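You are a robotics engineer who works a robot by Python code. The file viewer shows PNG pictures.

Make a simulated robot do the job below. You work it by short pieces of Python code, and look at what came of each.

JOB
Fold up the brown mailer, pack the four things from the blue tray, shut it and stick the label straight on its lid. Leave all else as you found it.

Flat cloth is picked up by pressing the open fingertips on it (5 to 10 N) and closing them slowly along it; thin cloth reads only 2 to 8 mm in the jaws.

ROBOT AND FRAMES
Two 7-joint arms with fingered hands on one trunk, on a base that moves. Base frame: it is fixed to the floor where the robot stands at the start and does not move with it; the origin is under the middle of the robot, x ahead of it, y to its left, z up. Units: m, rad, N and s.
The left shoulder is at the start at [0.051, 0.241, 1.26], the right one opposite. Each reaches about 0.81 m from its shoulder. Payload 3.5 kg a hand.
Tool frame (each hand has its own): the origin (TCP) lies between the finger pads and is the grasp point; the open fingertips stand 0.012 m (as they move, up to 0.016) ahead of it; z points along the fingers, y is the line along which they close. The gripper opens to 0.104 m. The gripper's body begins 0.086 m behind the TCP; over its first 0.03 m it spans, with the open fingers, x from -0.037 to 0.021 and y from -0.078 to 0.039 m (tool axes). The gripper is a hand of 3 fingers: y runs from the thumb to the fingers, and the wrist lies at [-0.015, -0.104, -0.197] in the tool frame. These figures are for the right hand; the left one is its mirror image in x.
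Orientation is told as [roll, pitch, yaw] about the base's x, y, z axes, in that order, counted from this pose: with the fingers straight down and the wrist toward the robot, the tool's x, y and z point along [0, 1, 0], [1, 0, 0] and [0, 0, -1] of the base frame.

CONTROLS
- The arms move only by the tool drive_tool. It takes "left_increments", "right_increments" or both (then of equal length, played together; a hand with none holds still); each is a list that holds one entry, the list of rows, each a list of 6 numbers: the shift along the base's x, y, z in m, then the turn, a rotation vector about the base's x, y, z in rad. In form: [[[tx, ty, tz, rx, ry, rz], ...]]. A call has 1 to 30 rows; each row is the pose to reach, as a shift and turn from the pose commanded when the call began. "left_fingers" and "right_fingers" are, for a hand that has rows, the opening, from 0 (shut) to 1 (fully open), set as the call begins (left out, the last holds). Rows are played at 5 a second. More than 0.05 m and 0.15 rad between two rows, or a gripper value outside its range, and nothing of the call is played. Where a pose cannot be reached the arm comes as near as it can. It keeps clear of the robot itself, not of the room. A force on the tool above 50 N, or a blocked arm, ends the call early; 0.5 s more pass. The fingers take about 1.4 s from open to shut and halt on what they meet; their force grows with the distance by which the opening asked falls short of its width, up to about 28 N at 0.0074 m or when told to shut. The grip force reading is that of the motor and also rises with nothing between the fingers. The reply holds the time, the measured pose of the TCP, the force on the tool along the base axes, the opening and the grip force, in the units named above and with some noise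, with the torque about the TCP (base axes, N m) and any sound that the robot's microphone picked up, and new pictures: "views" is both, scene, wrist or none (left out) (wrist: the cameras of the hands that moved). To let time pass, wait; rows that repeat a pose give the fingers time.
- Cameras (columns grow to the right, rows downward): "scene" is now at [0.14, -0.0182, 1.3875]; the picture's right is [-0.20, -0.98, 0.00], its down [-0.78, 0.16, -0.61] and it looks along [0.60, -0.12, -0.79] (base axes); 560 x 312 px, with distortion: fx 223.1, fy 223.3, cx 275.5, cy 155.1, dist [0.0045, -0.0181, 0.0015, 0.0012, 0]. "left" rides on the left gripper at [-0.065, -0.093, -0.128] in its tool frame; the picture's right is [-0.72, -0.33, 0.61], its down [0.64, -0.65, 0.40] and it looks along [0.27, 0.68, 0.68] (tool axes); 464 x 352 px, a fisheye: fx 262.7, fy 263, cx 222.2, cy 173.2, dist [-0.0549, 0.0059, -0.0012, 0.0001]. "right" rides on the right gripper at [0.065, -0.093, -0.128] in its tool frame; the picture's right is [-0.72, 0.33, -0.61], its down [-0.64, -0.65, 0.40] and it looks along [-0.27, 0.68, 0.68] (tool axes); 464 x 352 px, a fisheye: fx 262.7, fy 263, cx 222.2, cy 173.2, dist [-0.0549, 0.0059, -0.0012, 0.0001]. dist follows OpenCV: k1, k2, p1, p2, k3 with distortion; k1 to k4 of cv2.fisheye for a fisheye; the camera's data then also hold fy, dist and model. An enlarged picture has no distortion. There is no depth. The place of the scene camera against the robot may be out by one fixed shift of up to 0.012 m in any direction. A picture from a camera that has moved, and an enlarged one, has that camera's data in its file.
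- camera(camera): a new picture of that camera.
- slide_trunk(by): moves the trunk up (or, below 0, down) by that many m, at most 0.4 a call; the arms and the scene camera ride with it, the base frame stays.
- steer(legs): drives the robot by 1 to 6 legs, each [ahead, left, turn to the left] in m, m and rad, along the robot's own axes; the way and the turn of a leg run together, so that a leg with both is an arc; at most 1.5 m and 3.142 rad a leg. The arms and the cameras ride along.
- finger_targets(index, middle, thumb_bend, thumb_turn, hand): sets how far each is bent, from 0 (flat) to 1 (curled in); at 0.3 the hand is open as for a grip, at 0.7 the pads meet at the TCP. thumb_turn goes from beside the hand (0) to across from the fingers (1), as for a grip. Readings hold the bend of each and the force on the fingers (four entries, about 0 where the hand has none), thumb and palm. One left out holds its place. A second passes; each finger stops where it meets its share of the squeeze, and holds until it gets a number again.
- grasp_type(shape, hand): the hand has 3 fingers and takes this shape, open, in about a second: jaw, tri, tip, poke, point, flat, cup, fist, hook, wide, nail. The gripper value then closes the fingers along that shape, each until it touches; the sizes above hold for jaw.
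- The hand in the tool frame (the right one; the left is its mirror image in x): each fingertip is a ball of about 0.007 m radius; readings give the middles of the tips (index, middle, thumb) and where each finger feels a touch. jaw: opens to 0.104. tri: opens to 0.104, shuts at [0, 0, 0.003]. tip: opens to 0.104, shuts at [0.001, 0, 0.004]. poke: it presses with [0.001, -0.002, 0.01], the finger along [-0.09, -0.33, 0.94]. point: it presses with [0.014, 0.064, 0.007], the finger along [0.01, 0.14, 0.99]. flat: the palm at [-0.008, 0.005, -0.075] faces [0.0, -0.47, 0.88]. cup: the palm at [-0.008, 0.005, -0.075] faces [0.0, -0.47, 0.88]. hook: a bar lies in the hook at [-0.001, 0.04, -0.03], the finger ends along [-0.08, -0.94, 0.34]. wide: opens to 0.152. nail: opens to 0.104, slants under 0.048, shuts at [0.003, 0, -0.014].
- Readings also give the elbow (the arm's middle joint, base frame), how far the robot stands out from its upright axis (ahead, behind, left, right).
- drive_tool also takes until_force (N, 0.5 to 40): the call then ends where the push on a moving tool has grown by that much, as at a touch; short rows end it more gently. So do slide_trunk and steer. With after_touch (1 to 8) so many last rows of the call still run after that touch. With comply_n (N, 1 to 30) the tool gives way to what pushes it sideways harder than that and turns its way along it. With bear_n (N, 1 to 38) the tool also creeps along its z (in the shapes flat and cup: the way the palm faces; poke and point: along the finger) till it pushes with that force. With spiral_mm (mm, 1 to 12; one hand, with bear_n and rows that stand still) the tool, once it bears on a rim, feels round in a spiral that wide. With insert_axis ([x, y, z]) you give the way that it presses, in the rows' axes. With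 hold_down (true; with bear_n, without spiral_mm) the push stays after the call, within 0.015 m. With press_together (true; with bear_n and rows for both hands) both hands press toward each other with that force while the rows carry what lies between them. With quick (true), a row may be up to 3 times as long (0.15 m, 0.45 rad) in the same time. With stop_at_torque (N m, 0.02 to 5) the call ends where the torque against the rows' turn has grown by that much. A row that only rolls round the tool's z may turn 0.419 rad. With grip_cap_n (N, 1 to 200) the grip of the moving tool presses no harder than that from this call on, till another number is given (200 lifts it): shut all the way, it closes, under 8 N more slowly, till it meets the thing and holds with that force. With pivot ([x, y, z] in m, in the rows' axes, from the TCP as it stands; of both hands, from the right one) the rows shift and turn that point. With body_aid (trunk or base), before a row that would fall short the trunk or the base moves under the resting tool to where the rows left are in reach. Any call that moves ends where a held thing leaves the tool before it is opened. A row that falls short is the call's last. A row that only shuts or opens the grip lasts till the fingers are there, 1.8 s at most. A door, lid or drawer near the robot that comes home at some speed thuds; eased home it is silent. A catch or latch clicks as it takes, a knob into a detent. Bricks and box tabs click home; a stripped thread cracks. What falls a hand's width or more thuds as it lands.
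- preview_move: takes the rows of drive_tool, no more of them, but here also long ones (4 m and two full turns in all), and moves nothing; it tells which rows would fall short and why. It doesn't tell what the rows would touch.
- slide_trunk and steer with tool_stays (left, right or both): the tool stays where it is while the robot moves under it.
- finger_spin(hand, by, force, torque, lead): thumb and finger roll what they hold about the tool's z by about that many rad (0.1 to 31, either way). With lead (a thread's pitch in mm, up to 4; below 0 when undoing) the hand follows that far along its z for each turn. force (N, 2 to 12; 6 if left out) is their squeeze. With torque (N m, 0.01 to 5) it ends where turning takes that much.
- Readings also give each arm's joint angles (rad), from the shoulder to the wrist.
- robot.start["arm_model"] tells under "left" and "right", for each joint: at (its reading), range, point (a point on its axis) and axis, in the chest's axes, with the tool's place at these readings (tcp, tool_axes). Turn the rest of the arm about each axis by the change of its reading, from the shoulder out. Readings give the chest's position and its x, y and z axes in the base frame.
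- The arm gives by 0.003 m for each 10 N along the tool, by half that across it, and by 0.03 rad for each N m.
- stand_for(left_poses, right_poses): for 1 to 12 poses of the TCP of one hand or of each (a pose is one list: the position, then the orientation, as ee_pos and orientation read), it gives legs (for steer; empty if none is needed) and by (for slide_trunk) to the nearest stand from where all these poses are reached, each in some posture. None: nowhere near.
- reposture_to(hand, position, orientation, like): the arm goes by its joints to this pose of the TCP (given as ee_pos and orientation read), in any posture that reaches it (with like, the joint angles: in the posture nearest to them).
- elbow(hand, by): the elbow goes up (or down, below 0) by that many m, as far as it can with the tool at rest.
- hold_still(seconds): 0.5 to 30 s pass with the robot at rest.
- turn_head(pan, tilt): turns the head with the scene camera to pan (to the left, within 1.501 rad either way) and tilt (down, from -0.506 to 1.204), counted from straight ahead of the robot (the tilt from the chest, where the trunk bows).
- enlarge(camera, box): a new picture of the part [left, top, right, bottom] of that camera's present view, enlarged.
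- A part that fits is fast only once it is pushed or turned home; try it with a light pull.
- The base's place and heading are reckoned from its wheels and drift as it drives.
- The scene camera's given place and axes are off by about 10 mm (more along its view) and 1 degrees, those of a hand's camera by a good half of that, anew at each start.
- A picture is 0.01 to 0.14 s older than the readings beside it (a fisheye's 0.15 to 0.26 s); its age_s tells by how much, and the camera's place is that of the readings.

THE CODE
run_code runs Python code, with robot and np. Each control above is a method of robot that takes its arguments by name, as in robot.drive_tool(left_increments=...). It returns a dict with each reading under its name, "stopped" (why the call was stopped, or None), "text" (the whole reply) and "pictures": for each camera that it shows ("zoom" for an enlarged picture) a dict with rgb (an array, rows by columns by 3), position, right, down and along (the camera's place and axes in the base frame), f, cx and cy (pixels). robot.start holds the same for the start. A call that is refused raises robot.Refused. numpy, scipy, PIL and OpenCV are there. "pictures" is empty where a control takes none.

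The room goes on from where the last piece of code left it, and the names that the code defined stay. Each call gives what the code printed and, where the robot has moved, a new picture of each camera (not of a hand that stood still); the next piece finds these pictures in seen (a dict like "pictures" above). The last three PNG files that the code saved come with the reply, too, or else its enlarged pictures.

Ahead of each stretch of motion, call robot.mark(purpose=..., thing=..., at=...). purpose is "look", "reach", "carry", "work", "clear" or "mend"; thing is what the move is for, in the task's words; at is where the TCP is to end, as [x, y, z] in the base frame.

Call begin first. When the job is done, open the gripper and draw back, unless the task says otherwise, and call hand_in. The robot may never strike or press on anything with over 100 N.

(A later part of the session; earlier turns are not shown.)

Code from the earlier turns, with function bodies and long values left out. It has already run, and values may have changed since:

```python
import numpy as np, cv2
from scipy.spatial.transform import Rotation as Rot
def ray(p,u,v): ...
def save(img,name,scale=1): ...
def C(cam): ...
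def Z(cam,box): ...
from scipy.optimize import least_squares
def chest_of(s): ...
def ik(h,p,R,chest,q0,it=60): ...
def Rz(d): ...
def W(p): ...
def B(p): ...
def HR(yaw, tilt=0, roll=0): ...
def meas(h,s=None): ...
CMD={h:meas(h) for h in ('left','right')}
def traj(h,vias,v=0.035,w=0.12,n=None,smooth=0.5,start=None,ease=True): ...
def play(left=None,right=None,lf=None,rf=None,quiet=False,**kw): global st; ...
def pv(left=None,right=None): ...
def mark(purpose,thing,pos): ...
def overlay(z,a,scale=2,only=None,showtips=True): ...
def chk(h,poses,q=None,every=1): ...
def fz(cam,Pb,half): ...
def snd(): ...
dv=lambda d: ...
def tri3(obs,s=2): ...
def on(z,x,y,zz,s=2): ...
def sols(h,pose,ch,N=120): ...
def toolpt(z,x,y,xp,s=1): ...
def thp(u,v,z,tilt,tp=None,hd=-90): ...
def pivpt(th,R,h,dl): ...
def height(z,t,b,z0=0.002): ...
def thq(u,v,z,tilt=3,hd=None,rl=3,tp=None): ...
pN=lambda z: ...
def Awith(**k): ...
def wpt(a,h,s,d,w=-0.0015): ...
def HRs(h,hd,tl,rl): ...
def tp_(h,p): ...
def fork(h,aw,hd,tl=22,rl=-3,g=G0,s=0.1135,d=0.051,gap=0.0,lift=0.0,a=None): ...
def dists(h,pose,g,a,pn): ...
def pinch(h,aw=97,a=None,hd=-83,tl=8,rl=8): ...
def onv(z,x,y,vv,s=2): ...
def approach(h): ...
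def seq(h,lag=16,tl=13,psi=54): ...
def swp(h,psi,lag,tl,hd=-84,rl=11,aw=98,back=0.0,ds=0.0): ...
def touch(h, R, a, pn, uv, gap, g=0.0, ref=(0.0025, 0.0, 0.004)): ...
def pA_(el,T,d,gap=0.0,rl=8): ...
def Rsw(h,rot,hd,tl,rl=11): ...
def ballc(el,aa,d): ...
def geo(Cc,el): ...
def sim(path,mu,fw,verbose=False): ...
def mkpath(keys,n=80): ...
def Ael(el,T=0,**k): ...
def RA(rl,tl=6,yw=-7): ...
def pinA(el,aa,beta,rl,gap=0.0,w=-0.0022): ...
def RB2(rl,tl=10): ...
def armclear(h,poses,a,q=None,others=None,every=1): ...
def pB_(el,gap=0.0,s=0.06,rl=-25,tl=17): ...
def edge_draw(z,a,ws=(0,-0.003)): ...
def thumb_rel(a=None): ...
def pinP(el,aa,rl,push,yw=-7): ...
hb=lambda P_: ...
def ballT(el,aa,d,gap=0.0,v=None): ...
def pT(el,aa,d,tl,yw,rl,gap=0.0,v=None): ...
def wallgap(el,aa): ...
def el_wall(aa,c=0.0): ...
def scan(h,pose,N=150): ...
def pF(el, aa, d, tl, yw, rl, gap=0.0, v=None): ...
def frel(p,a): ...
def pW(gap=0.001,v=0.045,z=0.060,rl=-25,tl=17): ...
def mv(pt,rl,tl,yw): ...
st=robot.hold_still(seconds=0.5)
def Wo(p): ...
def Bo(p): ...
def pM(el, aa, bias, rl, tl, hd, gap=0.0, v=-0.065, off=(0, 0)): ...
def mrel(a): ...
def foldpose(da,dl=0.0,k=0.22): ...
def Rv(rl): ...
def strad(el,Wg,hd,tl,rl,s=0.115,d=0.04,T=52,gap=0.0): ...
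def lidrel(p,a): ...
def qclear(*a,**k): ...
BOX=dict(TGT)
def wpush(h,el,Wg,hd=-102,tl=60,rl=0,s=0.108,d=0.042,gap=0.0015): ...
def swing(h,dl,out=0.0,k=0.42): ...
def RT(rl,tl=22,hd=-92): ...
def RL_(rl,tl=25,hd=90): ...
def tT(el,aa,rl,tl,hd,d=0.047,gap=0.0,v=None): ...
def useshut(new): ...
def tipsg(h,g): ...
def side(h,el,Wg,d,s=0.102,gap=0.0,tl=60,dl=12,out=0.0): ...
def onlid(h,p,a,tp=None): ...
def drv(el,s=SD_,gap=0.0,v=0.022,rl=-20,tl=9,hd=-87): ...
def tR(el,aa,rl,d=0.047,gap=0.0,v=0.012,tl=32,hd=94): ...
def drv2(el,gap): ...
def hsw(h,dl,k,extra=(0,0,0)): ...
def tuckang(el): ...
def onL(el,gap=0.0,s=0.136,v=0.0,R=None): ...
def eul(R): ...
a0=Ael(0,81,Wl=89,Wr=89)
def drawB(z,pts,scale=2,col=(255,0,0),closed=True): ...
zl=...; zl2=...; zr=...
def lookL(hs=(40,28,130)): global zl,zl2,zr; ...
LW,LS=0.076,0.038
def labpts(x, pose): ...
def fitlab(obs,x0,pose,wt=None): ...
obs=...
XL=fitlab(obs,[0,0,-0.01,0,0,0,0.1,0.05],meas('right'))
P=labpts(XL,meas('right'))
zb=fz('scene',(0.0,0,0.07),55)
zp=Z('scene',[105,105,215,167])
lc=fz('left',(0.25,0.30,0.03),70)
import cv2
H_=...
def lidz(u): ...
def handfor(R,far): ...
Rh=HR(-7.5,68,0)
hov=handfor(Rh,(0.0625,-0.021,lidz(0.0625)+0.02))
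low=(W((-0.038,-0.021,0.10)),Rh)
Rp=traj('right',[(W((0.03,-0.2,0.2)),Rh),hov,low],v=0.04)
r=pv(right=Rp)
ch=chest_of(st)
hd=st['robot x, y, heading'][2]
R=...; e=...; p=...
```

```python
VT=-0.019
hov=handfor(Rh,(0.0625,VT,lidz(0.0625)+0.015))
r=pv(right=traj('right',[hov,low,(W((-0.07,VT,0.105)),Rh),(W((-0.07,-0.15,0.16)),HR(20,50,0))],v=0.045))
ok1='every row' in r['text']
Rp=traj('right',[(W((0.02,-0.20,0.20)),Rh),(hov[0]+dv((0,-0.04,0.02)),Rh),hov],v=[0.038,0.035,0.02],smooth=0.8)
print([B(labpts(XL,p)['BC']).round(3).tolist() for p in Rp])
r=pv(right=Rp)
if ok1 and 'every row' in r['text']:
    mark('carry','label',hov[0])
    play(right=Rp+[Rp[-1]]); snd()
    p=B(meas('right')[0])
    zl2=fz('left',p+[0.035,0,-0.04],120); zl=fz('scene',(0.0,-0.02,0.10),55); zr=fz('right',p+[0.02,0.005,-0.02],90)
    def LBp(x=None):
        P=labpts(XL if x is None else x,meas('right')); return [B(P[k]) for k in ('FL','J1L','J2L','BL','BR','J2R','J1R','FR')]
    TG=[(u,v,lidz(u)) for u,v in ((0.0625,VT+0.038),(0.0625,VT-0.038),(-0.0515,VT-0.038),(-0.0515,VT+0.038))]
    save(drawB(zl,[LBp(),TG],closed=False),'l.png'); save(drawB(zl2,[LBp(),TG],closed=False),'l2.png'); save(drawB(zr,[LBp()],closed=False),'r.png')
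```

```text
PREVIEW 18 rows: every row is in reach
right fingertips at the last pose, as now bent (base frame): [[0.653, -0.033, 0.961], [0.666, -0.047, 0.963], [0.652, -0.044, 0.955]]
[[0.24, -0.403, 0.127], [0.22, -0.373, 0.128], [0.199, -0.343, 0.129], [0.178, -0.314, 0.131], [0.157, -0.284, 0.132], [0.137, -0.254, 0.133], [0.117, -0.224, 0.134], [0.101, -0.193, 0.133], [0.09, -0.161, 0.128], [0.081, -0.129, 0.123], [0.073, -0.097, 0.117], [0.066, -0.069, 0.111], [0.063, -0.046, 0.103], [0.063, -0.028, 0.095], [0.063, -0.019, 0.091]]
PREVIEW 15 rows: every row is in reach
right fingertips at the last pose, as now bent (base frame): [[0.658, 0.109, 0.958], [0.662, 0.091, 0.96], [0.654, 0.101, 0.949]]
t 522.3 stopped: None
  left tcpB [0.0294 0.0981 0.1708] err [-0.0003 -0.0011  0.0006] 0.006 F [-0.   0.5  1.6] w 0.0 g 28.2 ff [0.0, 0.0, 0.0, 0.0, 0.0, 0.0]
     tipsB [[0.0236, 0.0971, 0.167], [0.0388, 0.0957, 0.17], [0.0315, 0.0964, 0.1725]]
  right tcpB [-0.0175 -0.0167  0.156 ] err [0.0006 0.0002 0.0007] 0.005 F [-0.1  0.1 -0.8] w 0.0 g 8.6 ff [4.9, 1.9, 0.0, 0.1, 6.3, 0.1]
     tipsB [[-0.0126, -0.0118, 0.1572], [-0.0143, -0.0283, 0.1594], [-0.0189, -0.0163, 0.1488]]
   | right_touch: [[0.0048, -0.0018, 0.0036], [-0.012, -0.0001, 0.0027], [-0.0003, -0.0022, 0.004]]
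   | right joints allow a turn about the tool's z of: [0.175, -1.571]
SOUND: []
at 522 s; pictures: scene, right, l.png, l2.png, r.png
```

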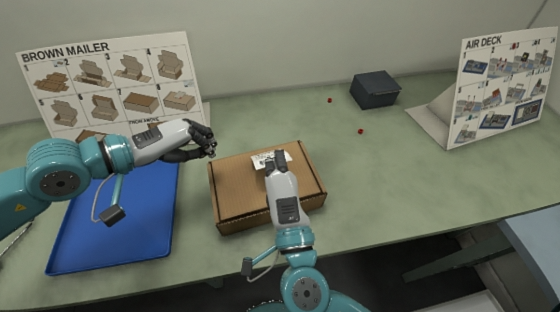

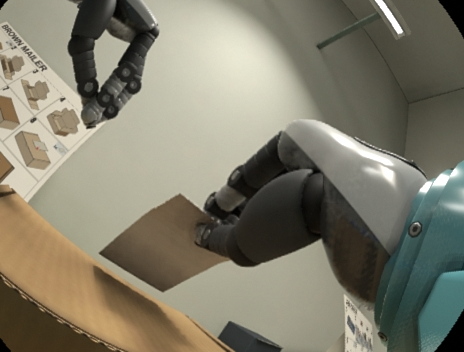

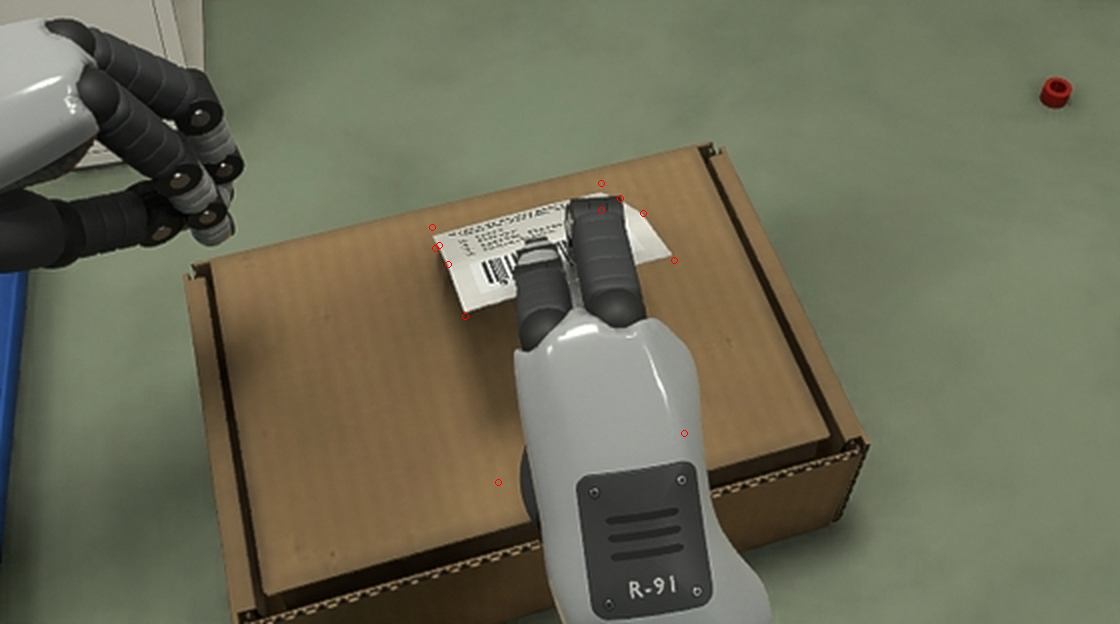

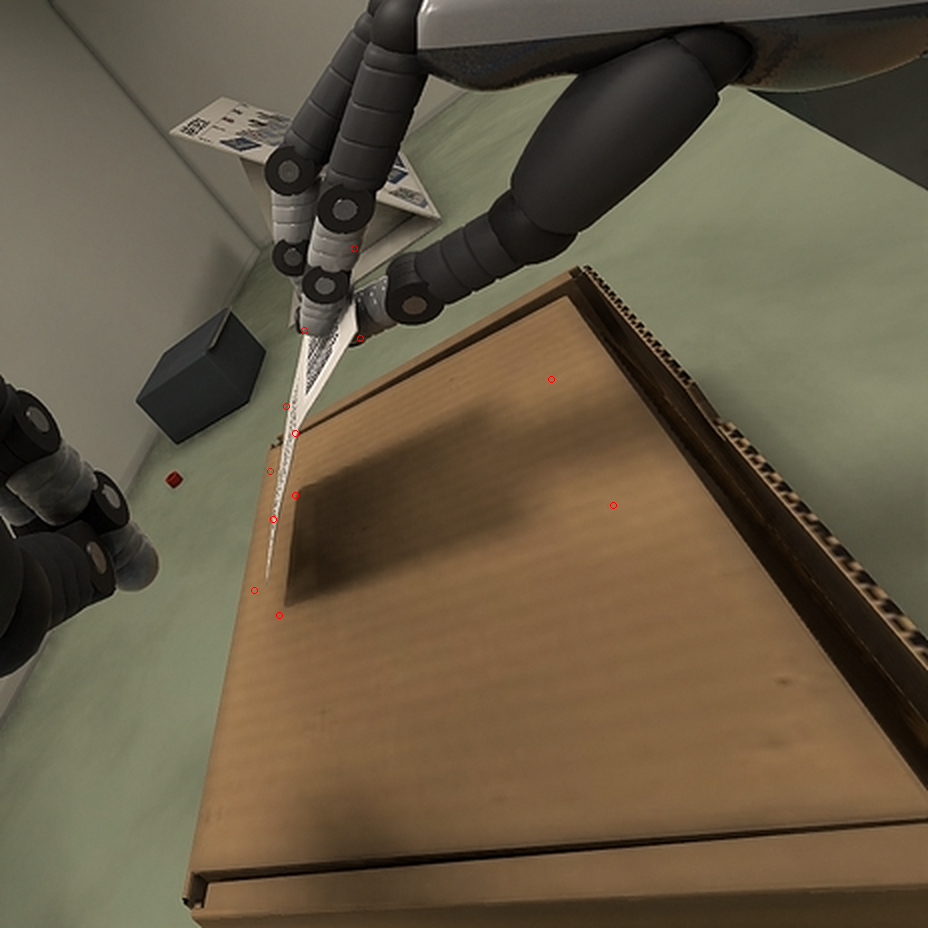

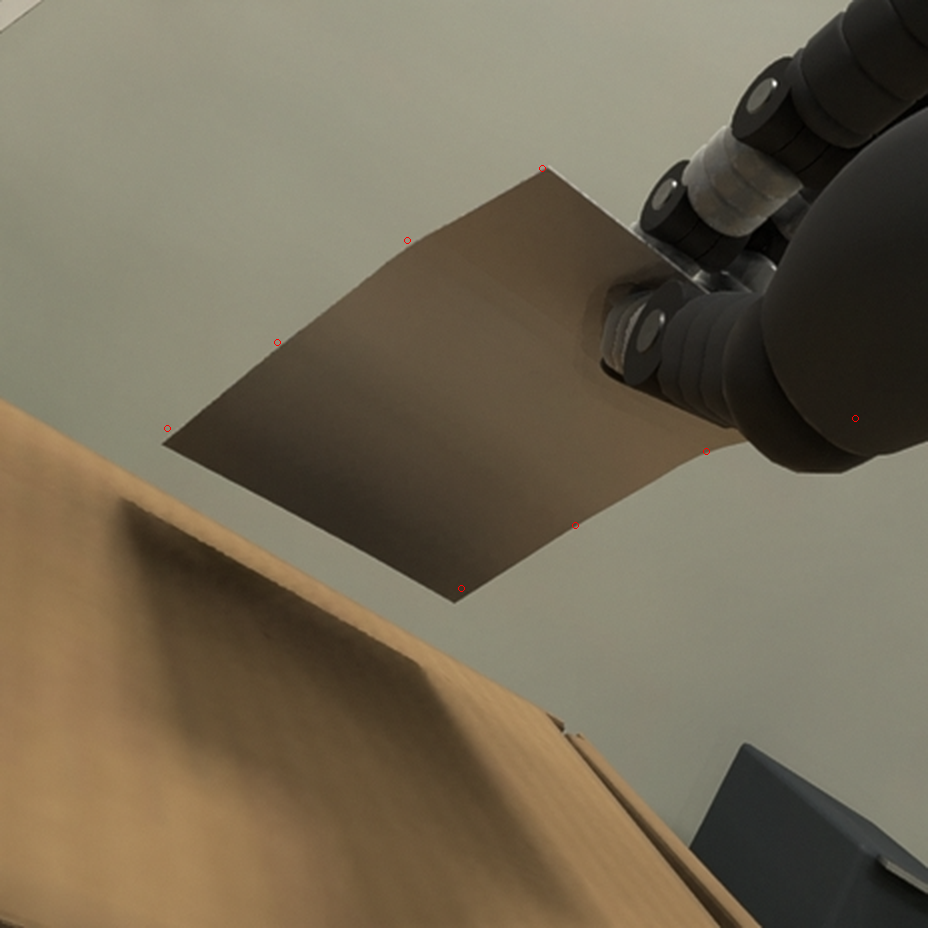

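```python
zs=fz('scene',(0.03,-0.02,0.125),19); save(zs['rgb'],'l.png',2)
zs1=fz('scene',(0.083,0.11,0.075),14); zs2=fz('scene',(0.083,-0.11,0.075),14); zs3=fz('scene',(-0.07,0.11,0.072),14); zs4=fz('scene',(-0.07,-0.11,0.072),14)
m=np.vstack([np.hstack([zs1['rgb'],zs2['rgb']]),np.hstack([zs3['rgb'],zs4['rgb']])]); save(m,'c.png',1); print(m.shape)
zl3=fz('left',(0.03,0.0,0.12),60); save(zl3['rgb'],'l2.png',2)
```

```text
(624, 1120, 3)
at 522 s; pictures: l.png, c.png, l2.png
```

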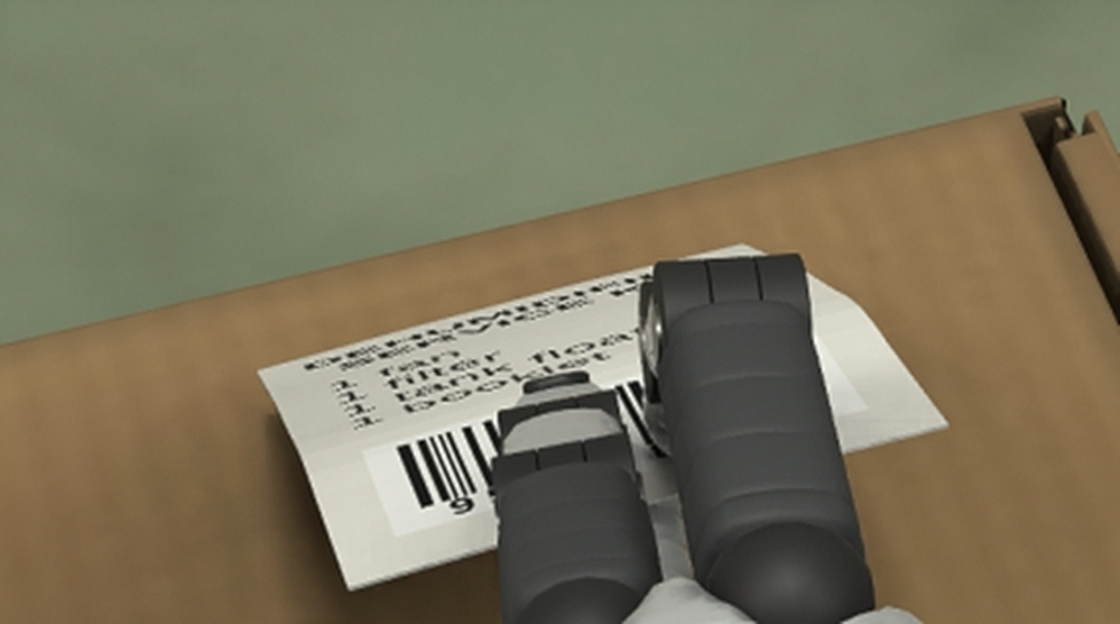

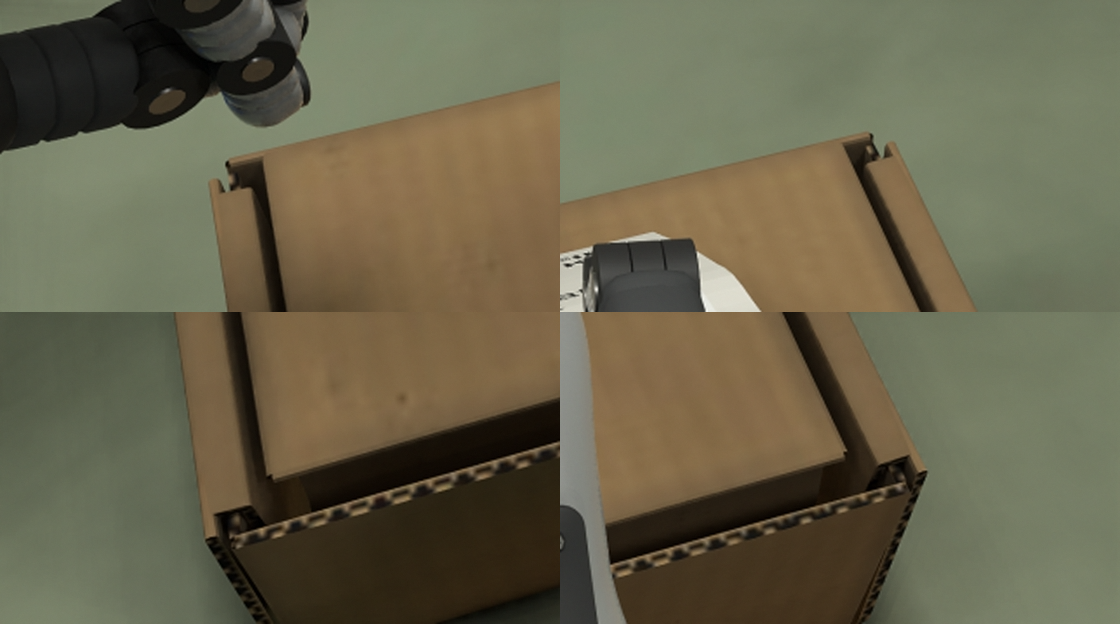

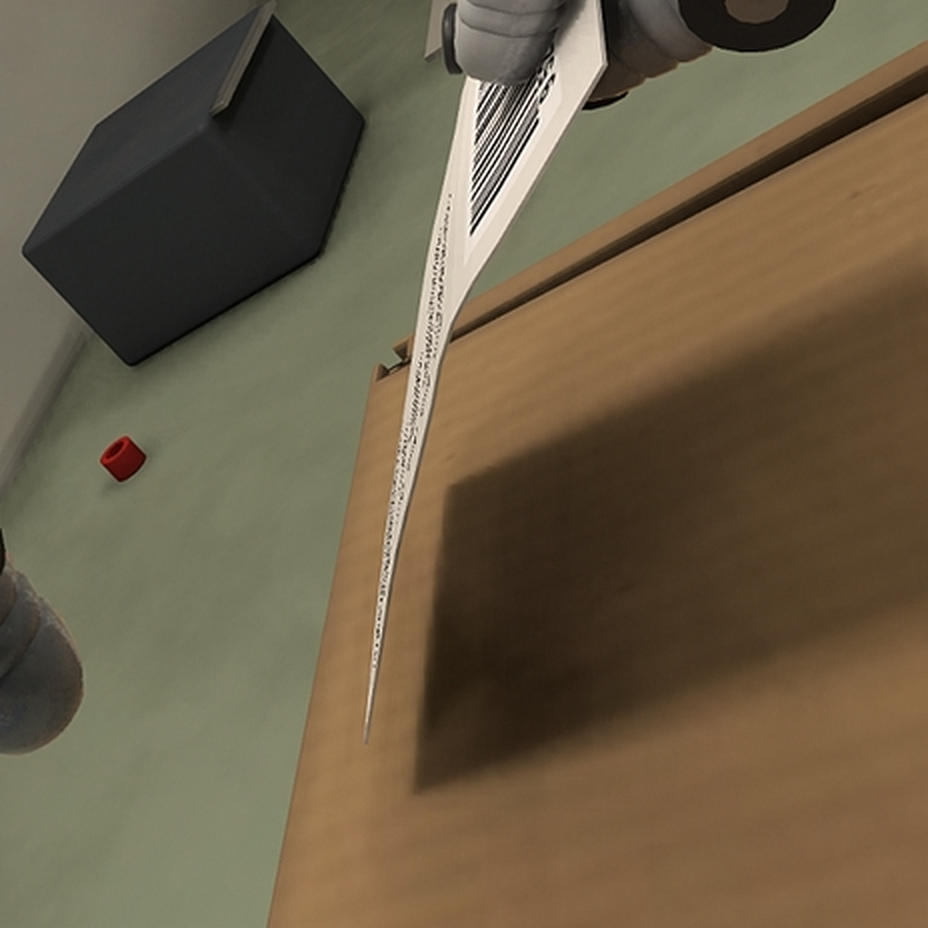

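```python
obs=[(zr,549,166,'FL'),(zr,413,246,'J1L'),(zr,161,444,'BL'),(zr,454,603,'BR'),
     (zl3,606,64,'FL'),(zl3,452,322,'J1L'),(zl3,366,744,'BL'),
     (zs,349,589,'FL'),(zs,949,425,'FR'),(zs,258,371,'BL'),(zs,746,243,'BR'),(zs,858,302,'J1R'),(zs,300,452,'J1L')]
XL=fitlab(obs,XL,meas('right')); P=labpts(XL,meas('right'))
for k in ('FL','FR','J1C','J2C','BL','BR'): print(k,B(P[k]).round(4))
e=B(P['BL'])-B(P['BR']); print('edge yaw',np.degrees(np.arctan2(-e[0],e[1])),'roll',np.degrees(np.arcsin(e[2]/LW)))
cs={'BL':on(zs1,262,155,0.077,1),'BR':on(zs2,843-560,144,0.077,1),'FL':on(zs3,267,474-312,0.0712,1),'FR':on(zs4,846-560,452-312,0.0712,1)}
print({k:v.round(4).tolist() for k,v in cs.items()})
for a_,b_ in (('BL','BR'),('FL','FR')):
    e=cs[a_]-cs[b_]; print('lid yaw',np.degrees(np.arctan2(-e[0],e[1])))
print(B(tri3([(zs4,2*(846-560)+.5,2*(452-312)+.5),(zl2,570,296)])[0]))
```

```text
x [-0.003  -0.0009 -0.0103] [  5.4   7.2  -5.2  24.4 -15.5] res [1.  1.5 0.8 1.2 1.1 1.6 1.8 1.1 1.2 0.4 0.1 1.2 1. ]
FL [-0.0285  0.0196  0.1577]
FR [-0.0268 -0.0563  0.1603]
J1C [ 0.0061 -0.0182  0.1415]
J2C [ 0.0296 -0.0187  0.1117]
BL [0.0594 0.0192 0.0879]
BR [ 0.0611 -0.0567  0.0905]
edge yaw 1.296999086777786 roll -1.9828464745512508
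{'BL': [0.0822, 0.1142, 0.077], 'BR': [0.0842, -0.1103, 0.077], 'FL': [-0.0704, 0.1124, 0.0712], 'FR': [-0.0678, -0.1126, 0.0712]}
lid yaw 0.5171898455332105
lid yaw 0.6494581446235669
[-0.0698 -0.1117  0.0727]
at 522 s; pictures: none, as the robot has not moved
```

```python
pm,Rm=meas('right'); P=labpts(XL,(pm,Rm))
e=P['BL']-P['BR']; e/=np.linalg.norm(e); et=dv((-0.010,1,0)); et/=np.linalg.norm(et)
Rc=Rot.from_rotvec(np.cross(e,et)).as_matrix(); Rlay=Rc@Rm
P0=labpts(XL,(np.zeros(3),Rlay)); j1=P0['J1C']; rel=(P0['BC']-j1)@Rz(BOX['yaw']); print(rel,np.linalg.norm(rel))
far=np.array([0.0620,-0.0180,lidz(0.062)+0.0005]); th0=np.degrees(np.arctan2(-rel[2],rel[0])); print(th0)
def layp(th,r=0.0753):
    t=np.radians(th); d=np.array([-r*np.cos(t),-0.010*r*np.cos(t),r*np.sin(t)]); return (W(far+d)-j1,Rlay)
Rp=traj('right',[layp(th0,np.linalg.norm(rel))]+[layp(t) for t in (38,32,26,20,14,9,5)],v=0.008,smooth=0)
print(len(Rp),B(Rp[-1][0]),qclear('right',Rp[-1],0.0,Ael(-2,80,Wl=89,Wr=89),0.012))
r=pv(right=Rp)
if 'every row' in r['text']:
    mark('carry','label',Rp[-1][0])
    play(right=Rp+[Rp[-1]]); snd()
    TG=[(0.005+du-0.010*dv_,-0.0186+dv_+0.010*du,lidz(0.005+du)) for du,dv_ in ((0.057,0.038),(0.057,-0.038),(-0.057,-0.038),(-0.057,0.038))]
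    zl=fz('scene',(0.005,-0.02,0.08),32); zl2=fz('left',(0.0,-0.01,0.08),90)
    save(drawB(zl,[TG],closed=False),'l.png'); save(drawB(zl2,[TG],closed=False),'l2.png')
```

```text
[ 0.0542  0.0005 -0.0523] 0.07530589858856437
44.00680280560262
9 [-0.0366 -0.0175  0.0973] {'t_mid|F': 4, 't_mid|L': 8, 't_dist|L': 9, 't_tip|L': 10, 't_mid|T': 10, 'wrist|table': 12}
PREVIEW 9 rows: every row is in reach
right fingertips at the last pose, as now bent (base frame): [[0.641, 0.1, 0.9], [0.645, 0.084, 0.902], [0.637, 0.094, 0.891]]
t 524.5 stopped: None
  left tcpB [0.0293 0.0982 0.1705] err [-0.0004 -0.0011  0.0003] 0.005 F [ 0.1 -0.4 -0.4] w 0.0 g 28.2 ff [0.0, 0.1, 0.1, 0.0, 0.1, 0.1]
     tipsB [[0.0235, 0.0971, 0.1667], [0.0388, 0.0958, 0.1697], [0.0314, 0.0964, 0.1721]]
  right tcpB [-0.0369 -0.0173  0.0968] err [-0.0003  0.0002 -0.0005] 0.008 F [ 0.8  0.5 -0.5] w 0.0 g 8.3 ff [5.0, 2.0, 0.0, 0.1, 6.3, 0.0]
     tipsB [[-0.0319, -0.0124, 0.0981], [-0.0338, -0.029, 0.0999], [-0.0383, -0.0167, 0.0896]]
   | right_touch: [[0.0051, -0.0014, 0.0029], [-0.0118, 0.0009, 0.0024], [0.0002, -0.0013, 0.0036]]
   | right joints allow a turn about the tool's z of: [0.524, -0.873]
SOUND: []
at 525 s; pictures: scene, right, l.png, l2.png
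```

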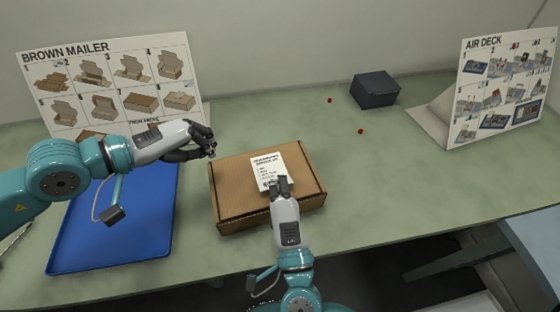

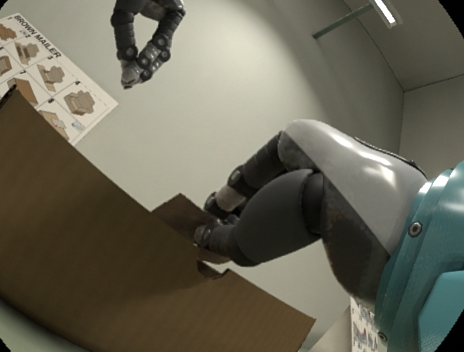

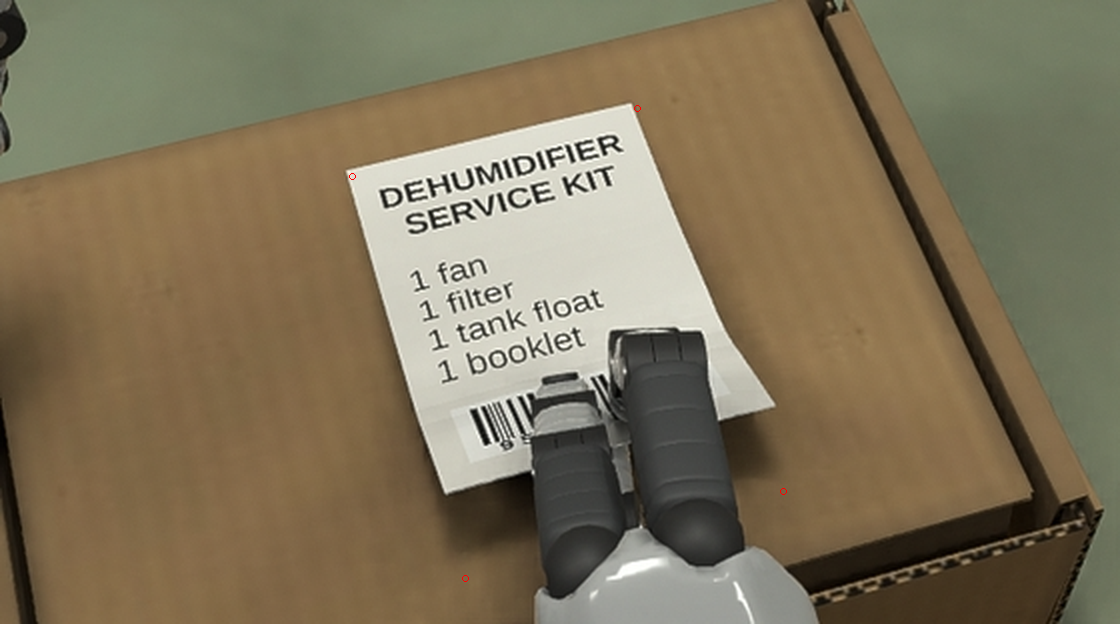

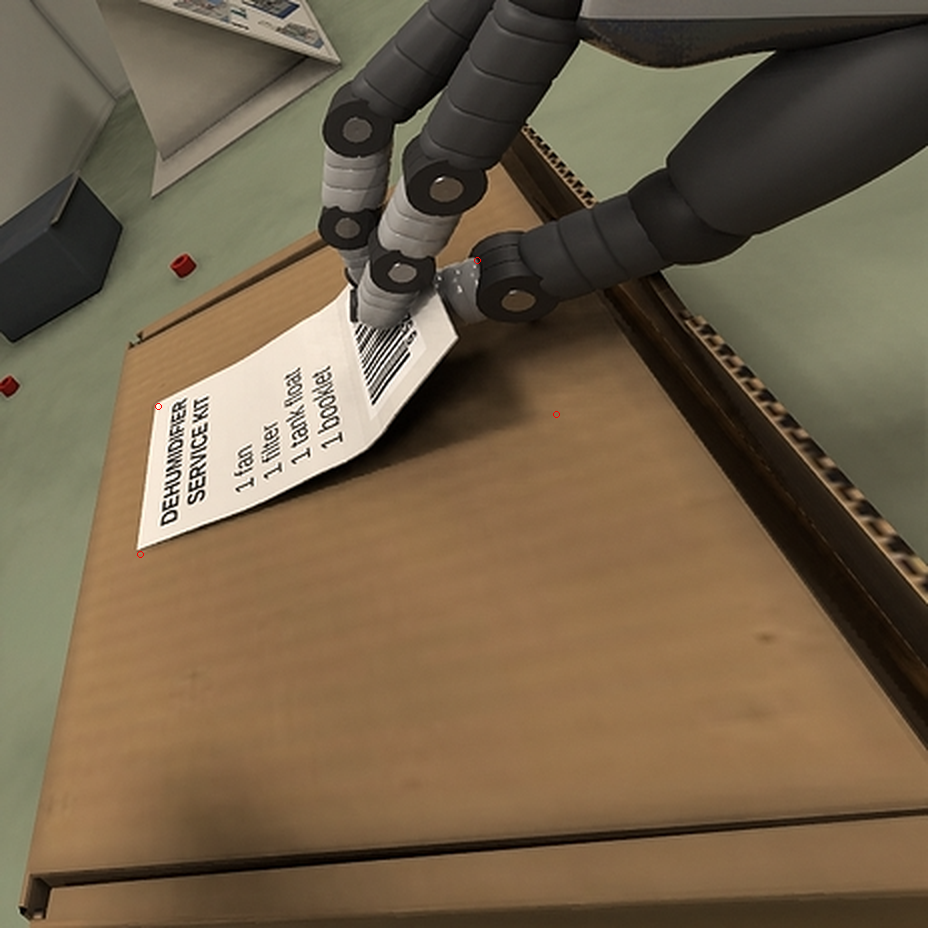

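```python
useshut(True)
aL=Ael(-2,80,Wl=89,Wr=89)
RL2=HR(-72,30,0)
def pl(u,v,gap,R=None): return touch('left',RL2 if R is None else R,aL,'L',(0.155+0.0833-u,v),gap)
Lp=traj('left',[(pl(0.047,0.0,0.04)[0],RL2),pl(0.047,-0.018,0.008)],v=[0.035,0.016],smooth=0.5)
for l in Lp[-3:]: print(qclear('left',l,0.0,aL,0.012,other=('right',meas('right'),0.0)))
chk('left',Lp,every=10)
r=pv(left=Lp+[pl(0.047,-0.018,-0.004)])
if 'every row' in r['text']:
    mark('work','label',pl(0.047,-0.018,0)[0])
    play(left=Lp,quiet=True)
    if not st['stopped']:
        play(left=[pl(0.047,-0.018,g) for g in (0.004,0.001,-0.001,-0.003,-0.005,-0.007)],until_force=5); snd()
    zl=fz('scene',(0.005,-0.02,0.08),32); save(drawB(zl,[TG],closed=False),'l.png')
```

```text
{}
{}
{'i_tip|L': 10, 'm_tip|L': 10, 't_dist|L': 11, 't_tip|L': 8}
0 0.0001 [ 0.82  0.82 -0.99  2.09 -1.99  0.49  3.  ] elb [-0.17  0.52  0.24] wr [-0.026  0.274  0.268] cam [-0.083  0.2    0.218]
6 0.0001 [ 0.84  0.44 -1.1   1.74 -2.12  0.54  2.93] elb [-0.13  0.41  0.2 ] wr [0.    0.168 0.213] cam [-0.062  0.101  0.159]
PREVIEW 8 rows: every row is in reach
left fingertips at the last pose, as now bent (base frame): [[0.709, 0.122, 0.881], [0.725, 0.125, 0.883], [0.717, 0.123, 0.886]]
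t 528.2 stopped: stopped in row 6 (left hand): the force on the tool changed by as much as was asked; the commanded pose now lies on the row's line, as far along as the tool got
  left tcpB [ 0.0453 -0.0152  0.0845] err [0.0001 0.0017 0.0051] 0.002 F [0.5 0.8 1.4] w 0.0 g 28.4 ff [0.0, 0.0, 0.0, 0.0, 0.0, 0.0]
     tipsB [[0.0393, -0.0155, 0.0807], [0.0545, -0.018, 0.0832], [0.0473, -0.0171, 0.086]]
  right tcpB [-0.0369 -0.0172  0.0966] err [-0.0002  0.0002 -0.0005] 0.004 F [ 0.4 -0.3 -0.1] w 0.0 g 8.4 ff [5.1, 1.6, 0.1, 0.0, 6.3, 0.0]
     tipsB [[-0.0319, -0.0123, 0.0979], [-0.0337, -0.0289, 0.0997], [-0.0383, -0.0166, 0.0894]]
   | right_touch: [[0.0054, -0.0019, 0.0025], [-0.0119, -0.0002, 0.0017], [0.0006, -0.0022, 0.0025]]
   | left joints allow a turn about the tool's z of: [5.061, -0.524]
   | stopped in row 6 (left hand): the force on the tool changed by as much as was asked; the commanded pose now lies on the row's line, as far along as the tool got
SOUND: []
at 528 s; pictures: scene, left, l.png
```

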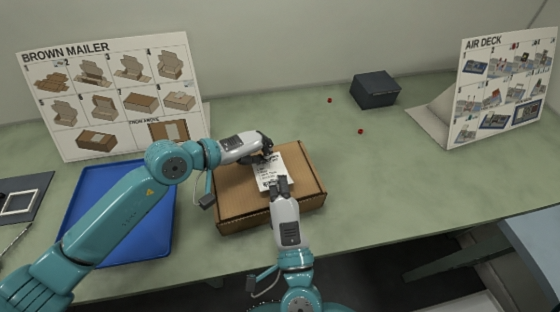

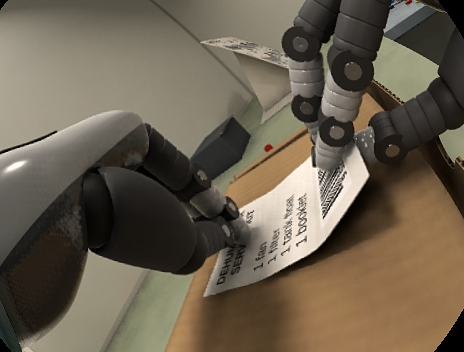

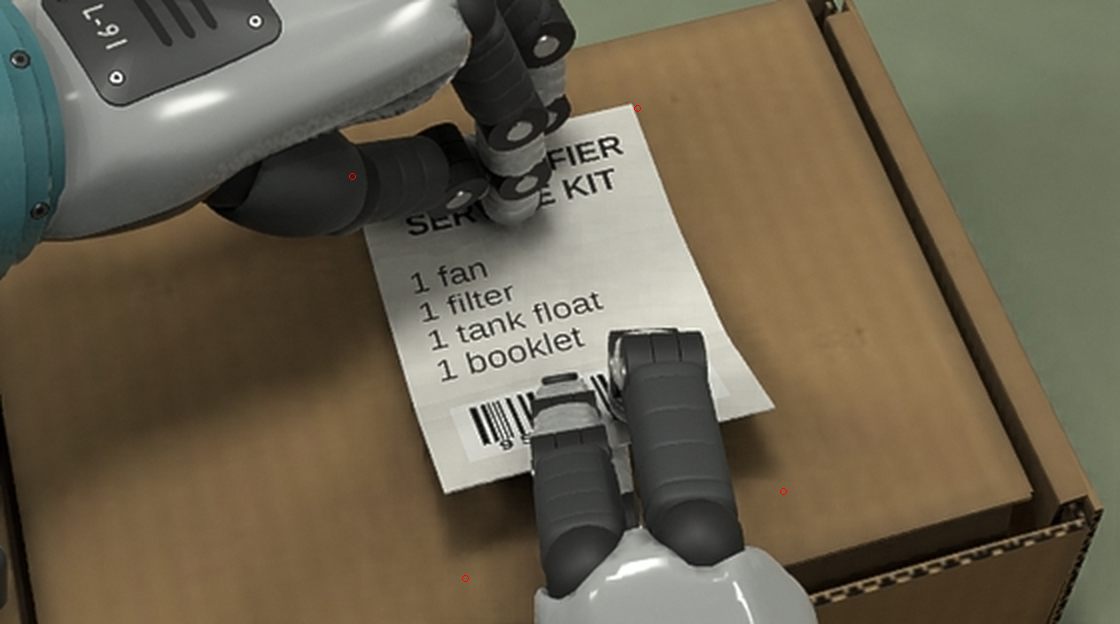

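```python
pL,RL=CMD['left']; Lp=[(pL+dv((0,0,-0.0015)),RL)]
pR,RR=CMD['right']
Rp=[(pR+dv(d_),RR) for d_ in ((0,0,0.001),(-0.002,0,0.003),(-0.008,0,0.006),(-0.016,0,0.009),(-0.026,-0.002,0.012),(-0.034,-0.012,0.015))]
r=pv(left=Lp,right=Rp)
if 'every row' in r['text']:
    mark('clear','label',Rp[-1][0])
    play(left=Lp,right=Rp,rf=0.1,grip_cap_n=200); snd()
    zl=fz('scene',(0.005,-0.02,0.08),32); save(drawB(zl,[TG],closed=False),'l.png')
    lc=C('left'); save(lc['rgb'],'l2.png',2)
    zp=Z('scene',[135,108,205,152]); save(zp['rgb'],'p.png',2)
```

```text
PREVIEW 6 rows: every row is in reach
left fingertips at the last pose, as now bent (base frame): [[0.708, 0.121, 0.882], [0.724, 0.125, 0.884], [0.716, 0.122, 0.886]]
right fingertips at the last pose, as now bent (base frame): [[0.614, 0.078, 0.915], [0.617, 0.061, 0.916], [0.61, 0.071, 0.906]]
t 529.9 stopped: None
  left tcpB [ 0.0446 -0.0154  0.0846] err [-0.0006 -0.0001  0.002 ] 0.004 F [-1.4  0.1  4.5] w 0.0 g 27.9 ff [0.1, 0.0, 0.0, 0.0, 0.1, 0.0]
     tipsB [[0.0386, -0.0158, 0.0808], [0.0536, -0.018, 0.0847], [0.0466, -0.0174, 0.0861]]
  right tcpB [-0.0721 -0.0289  0.1124] err [-0.0014  0.0005  0.0003] 0.006 F [-0.   0.5  0.1] w 0.0073 g 0.1 ff [0.0, 0.0, 0.0, 0.0, 0.7, 0.1]
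     tipsB [[-0.0652, -0.0245, 0.1158], [-0.0664, -0.0409, 0.1208], [-0.0747, -0.0284, 0.1]]
   | right_touch: [-, -, [0.001, -0.0062, 0.0021]]
   | left joints allow a turn about the tool's z of: [5.061, -0.524]
   | right joints allow a turn about the tool's z of: [0.175, -0.873]
SOUND: []
at 530 s; pictures: scene, right, l.png, l2.png, p.png
```

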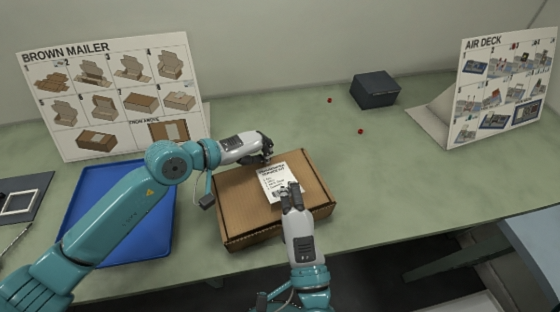

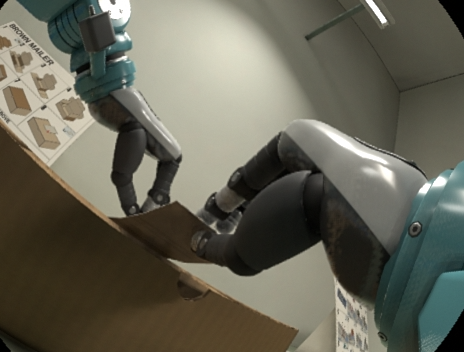

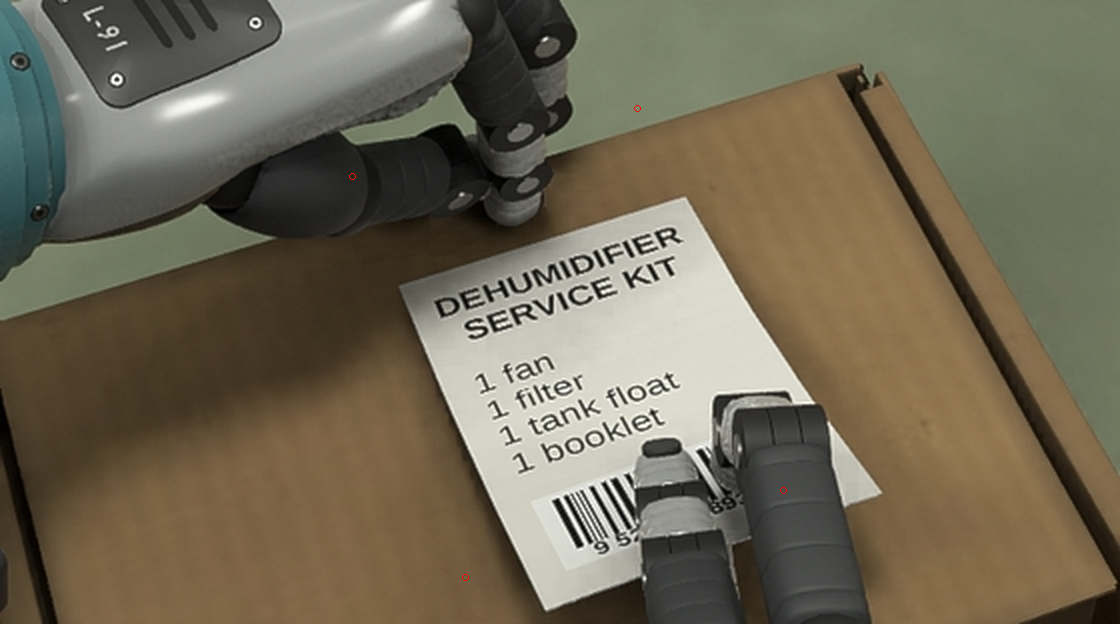

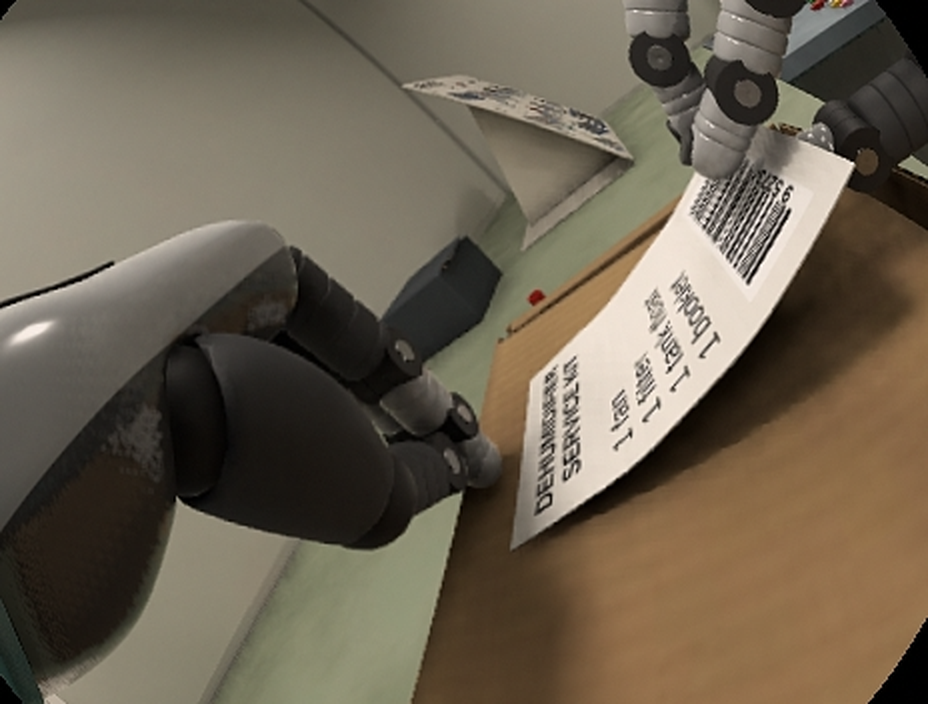

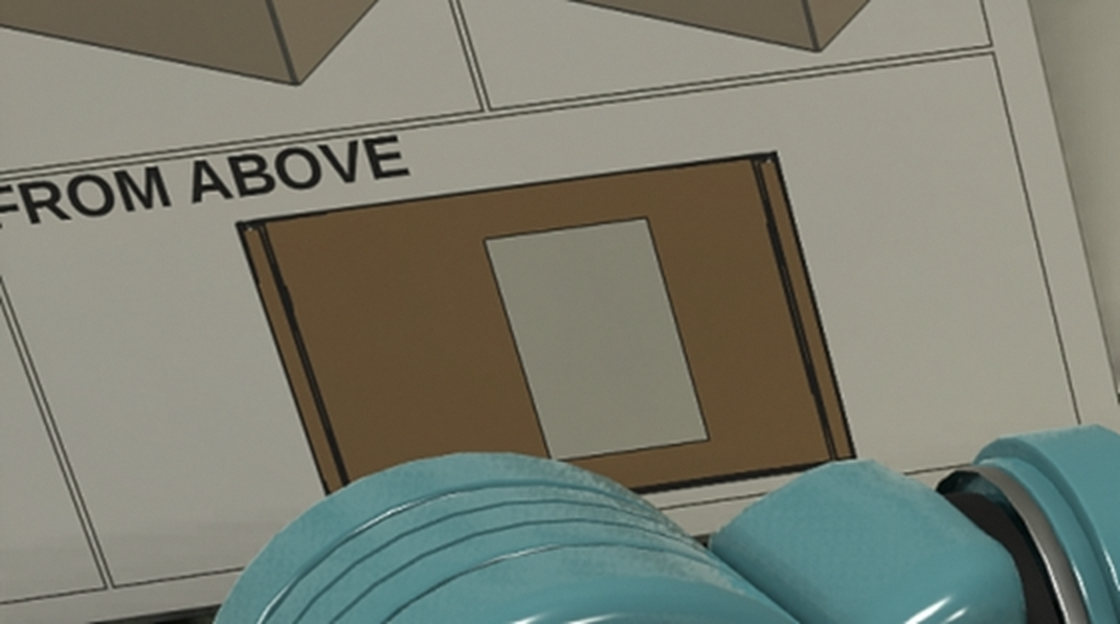

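```python
zb=fz('scene',(-0.03,-0.01,0.07),55); save(zb['rgb'],'b.png',2)
zr=fz('right',B(meas('right')[0])+[0.02,0.01,-0.01],70); save(zr['rgb'],'r.png',2)
zl2=fz('left',(-0.025,0.0,0.085),95); save(zl2['rgb'],'l2.png',2)
```

```text
at 530 s; pictures: b.png, r.png, l2.png
```

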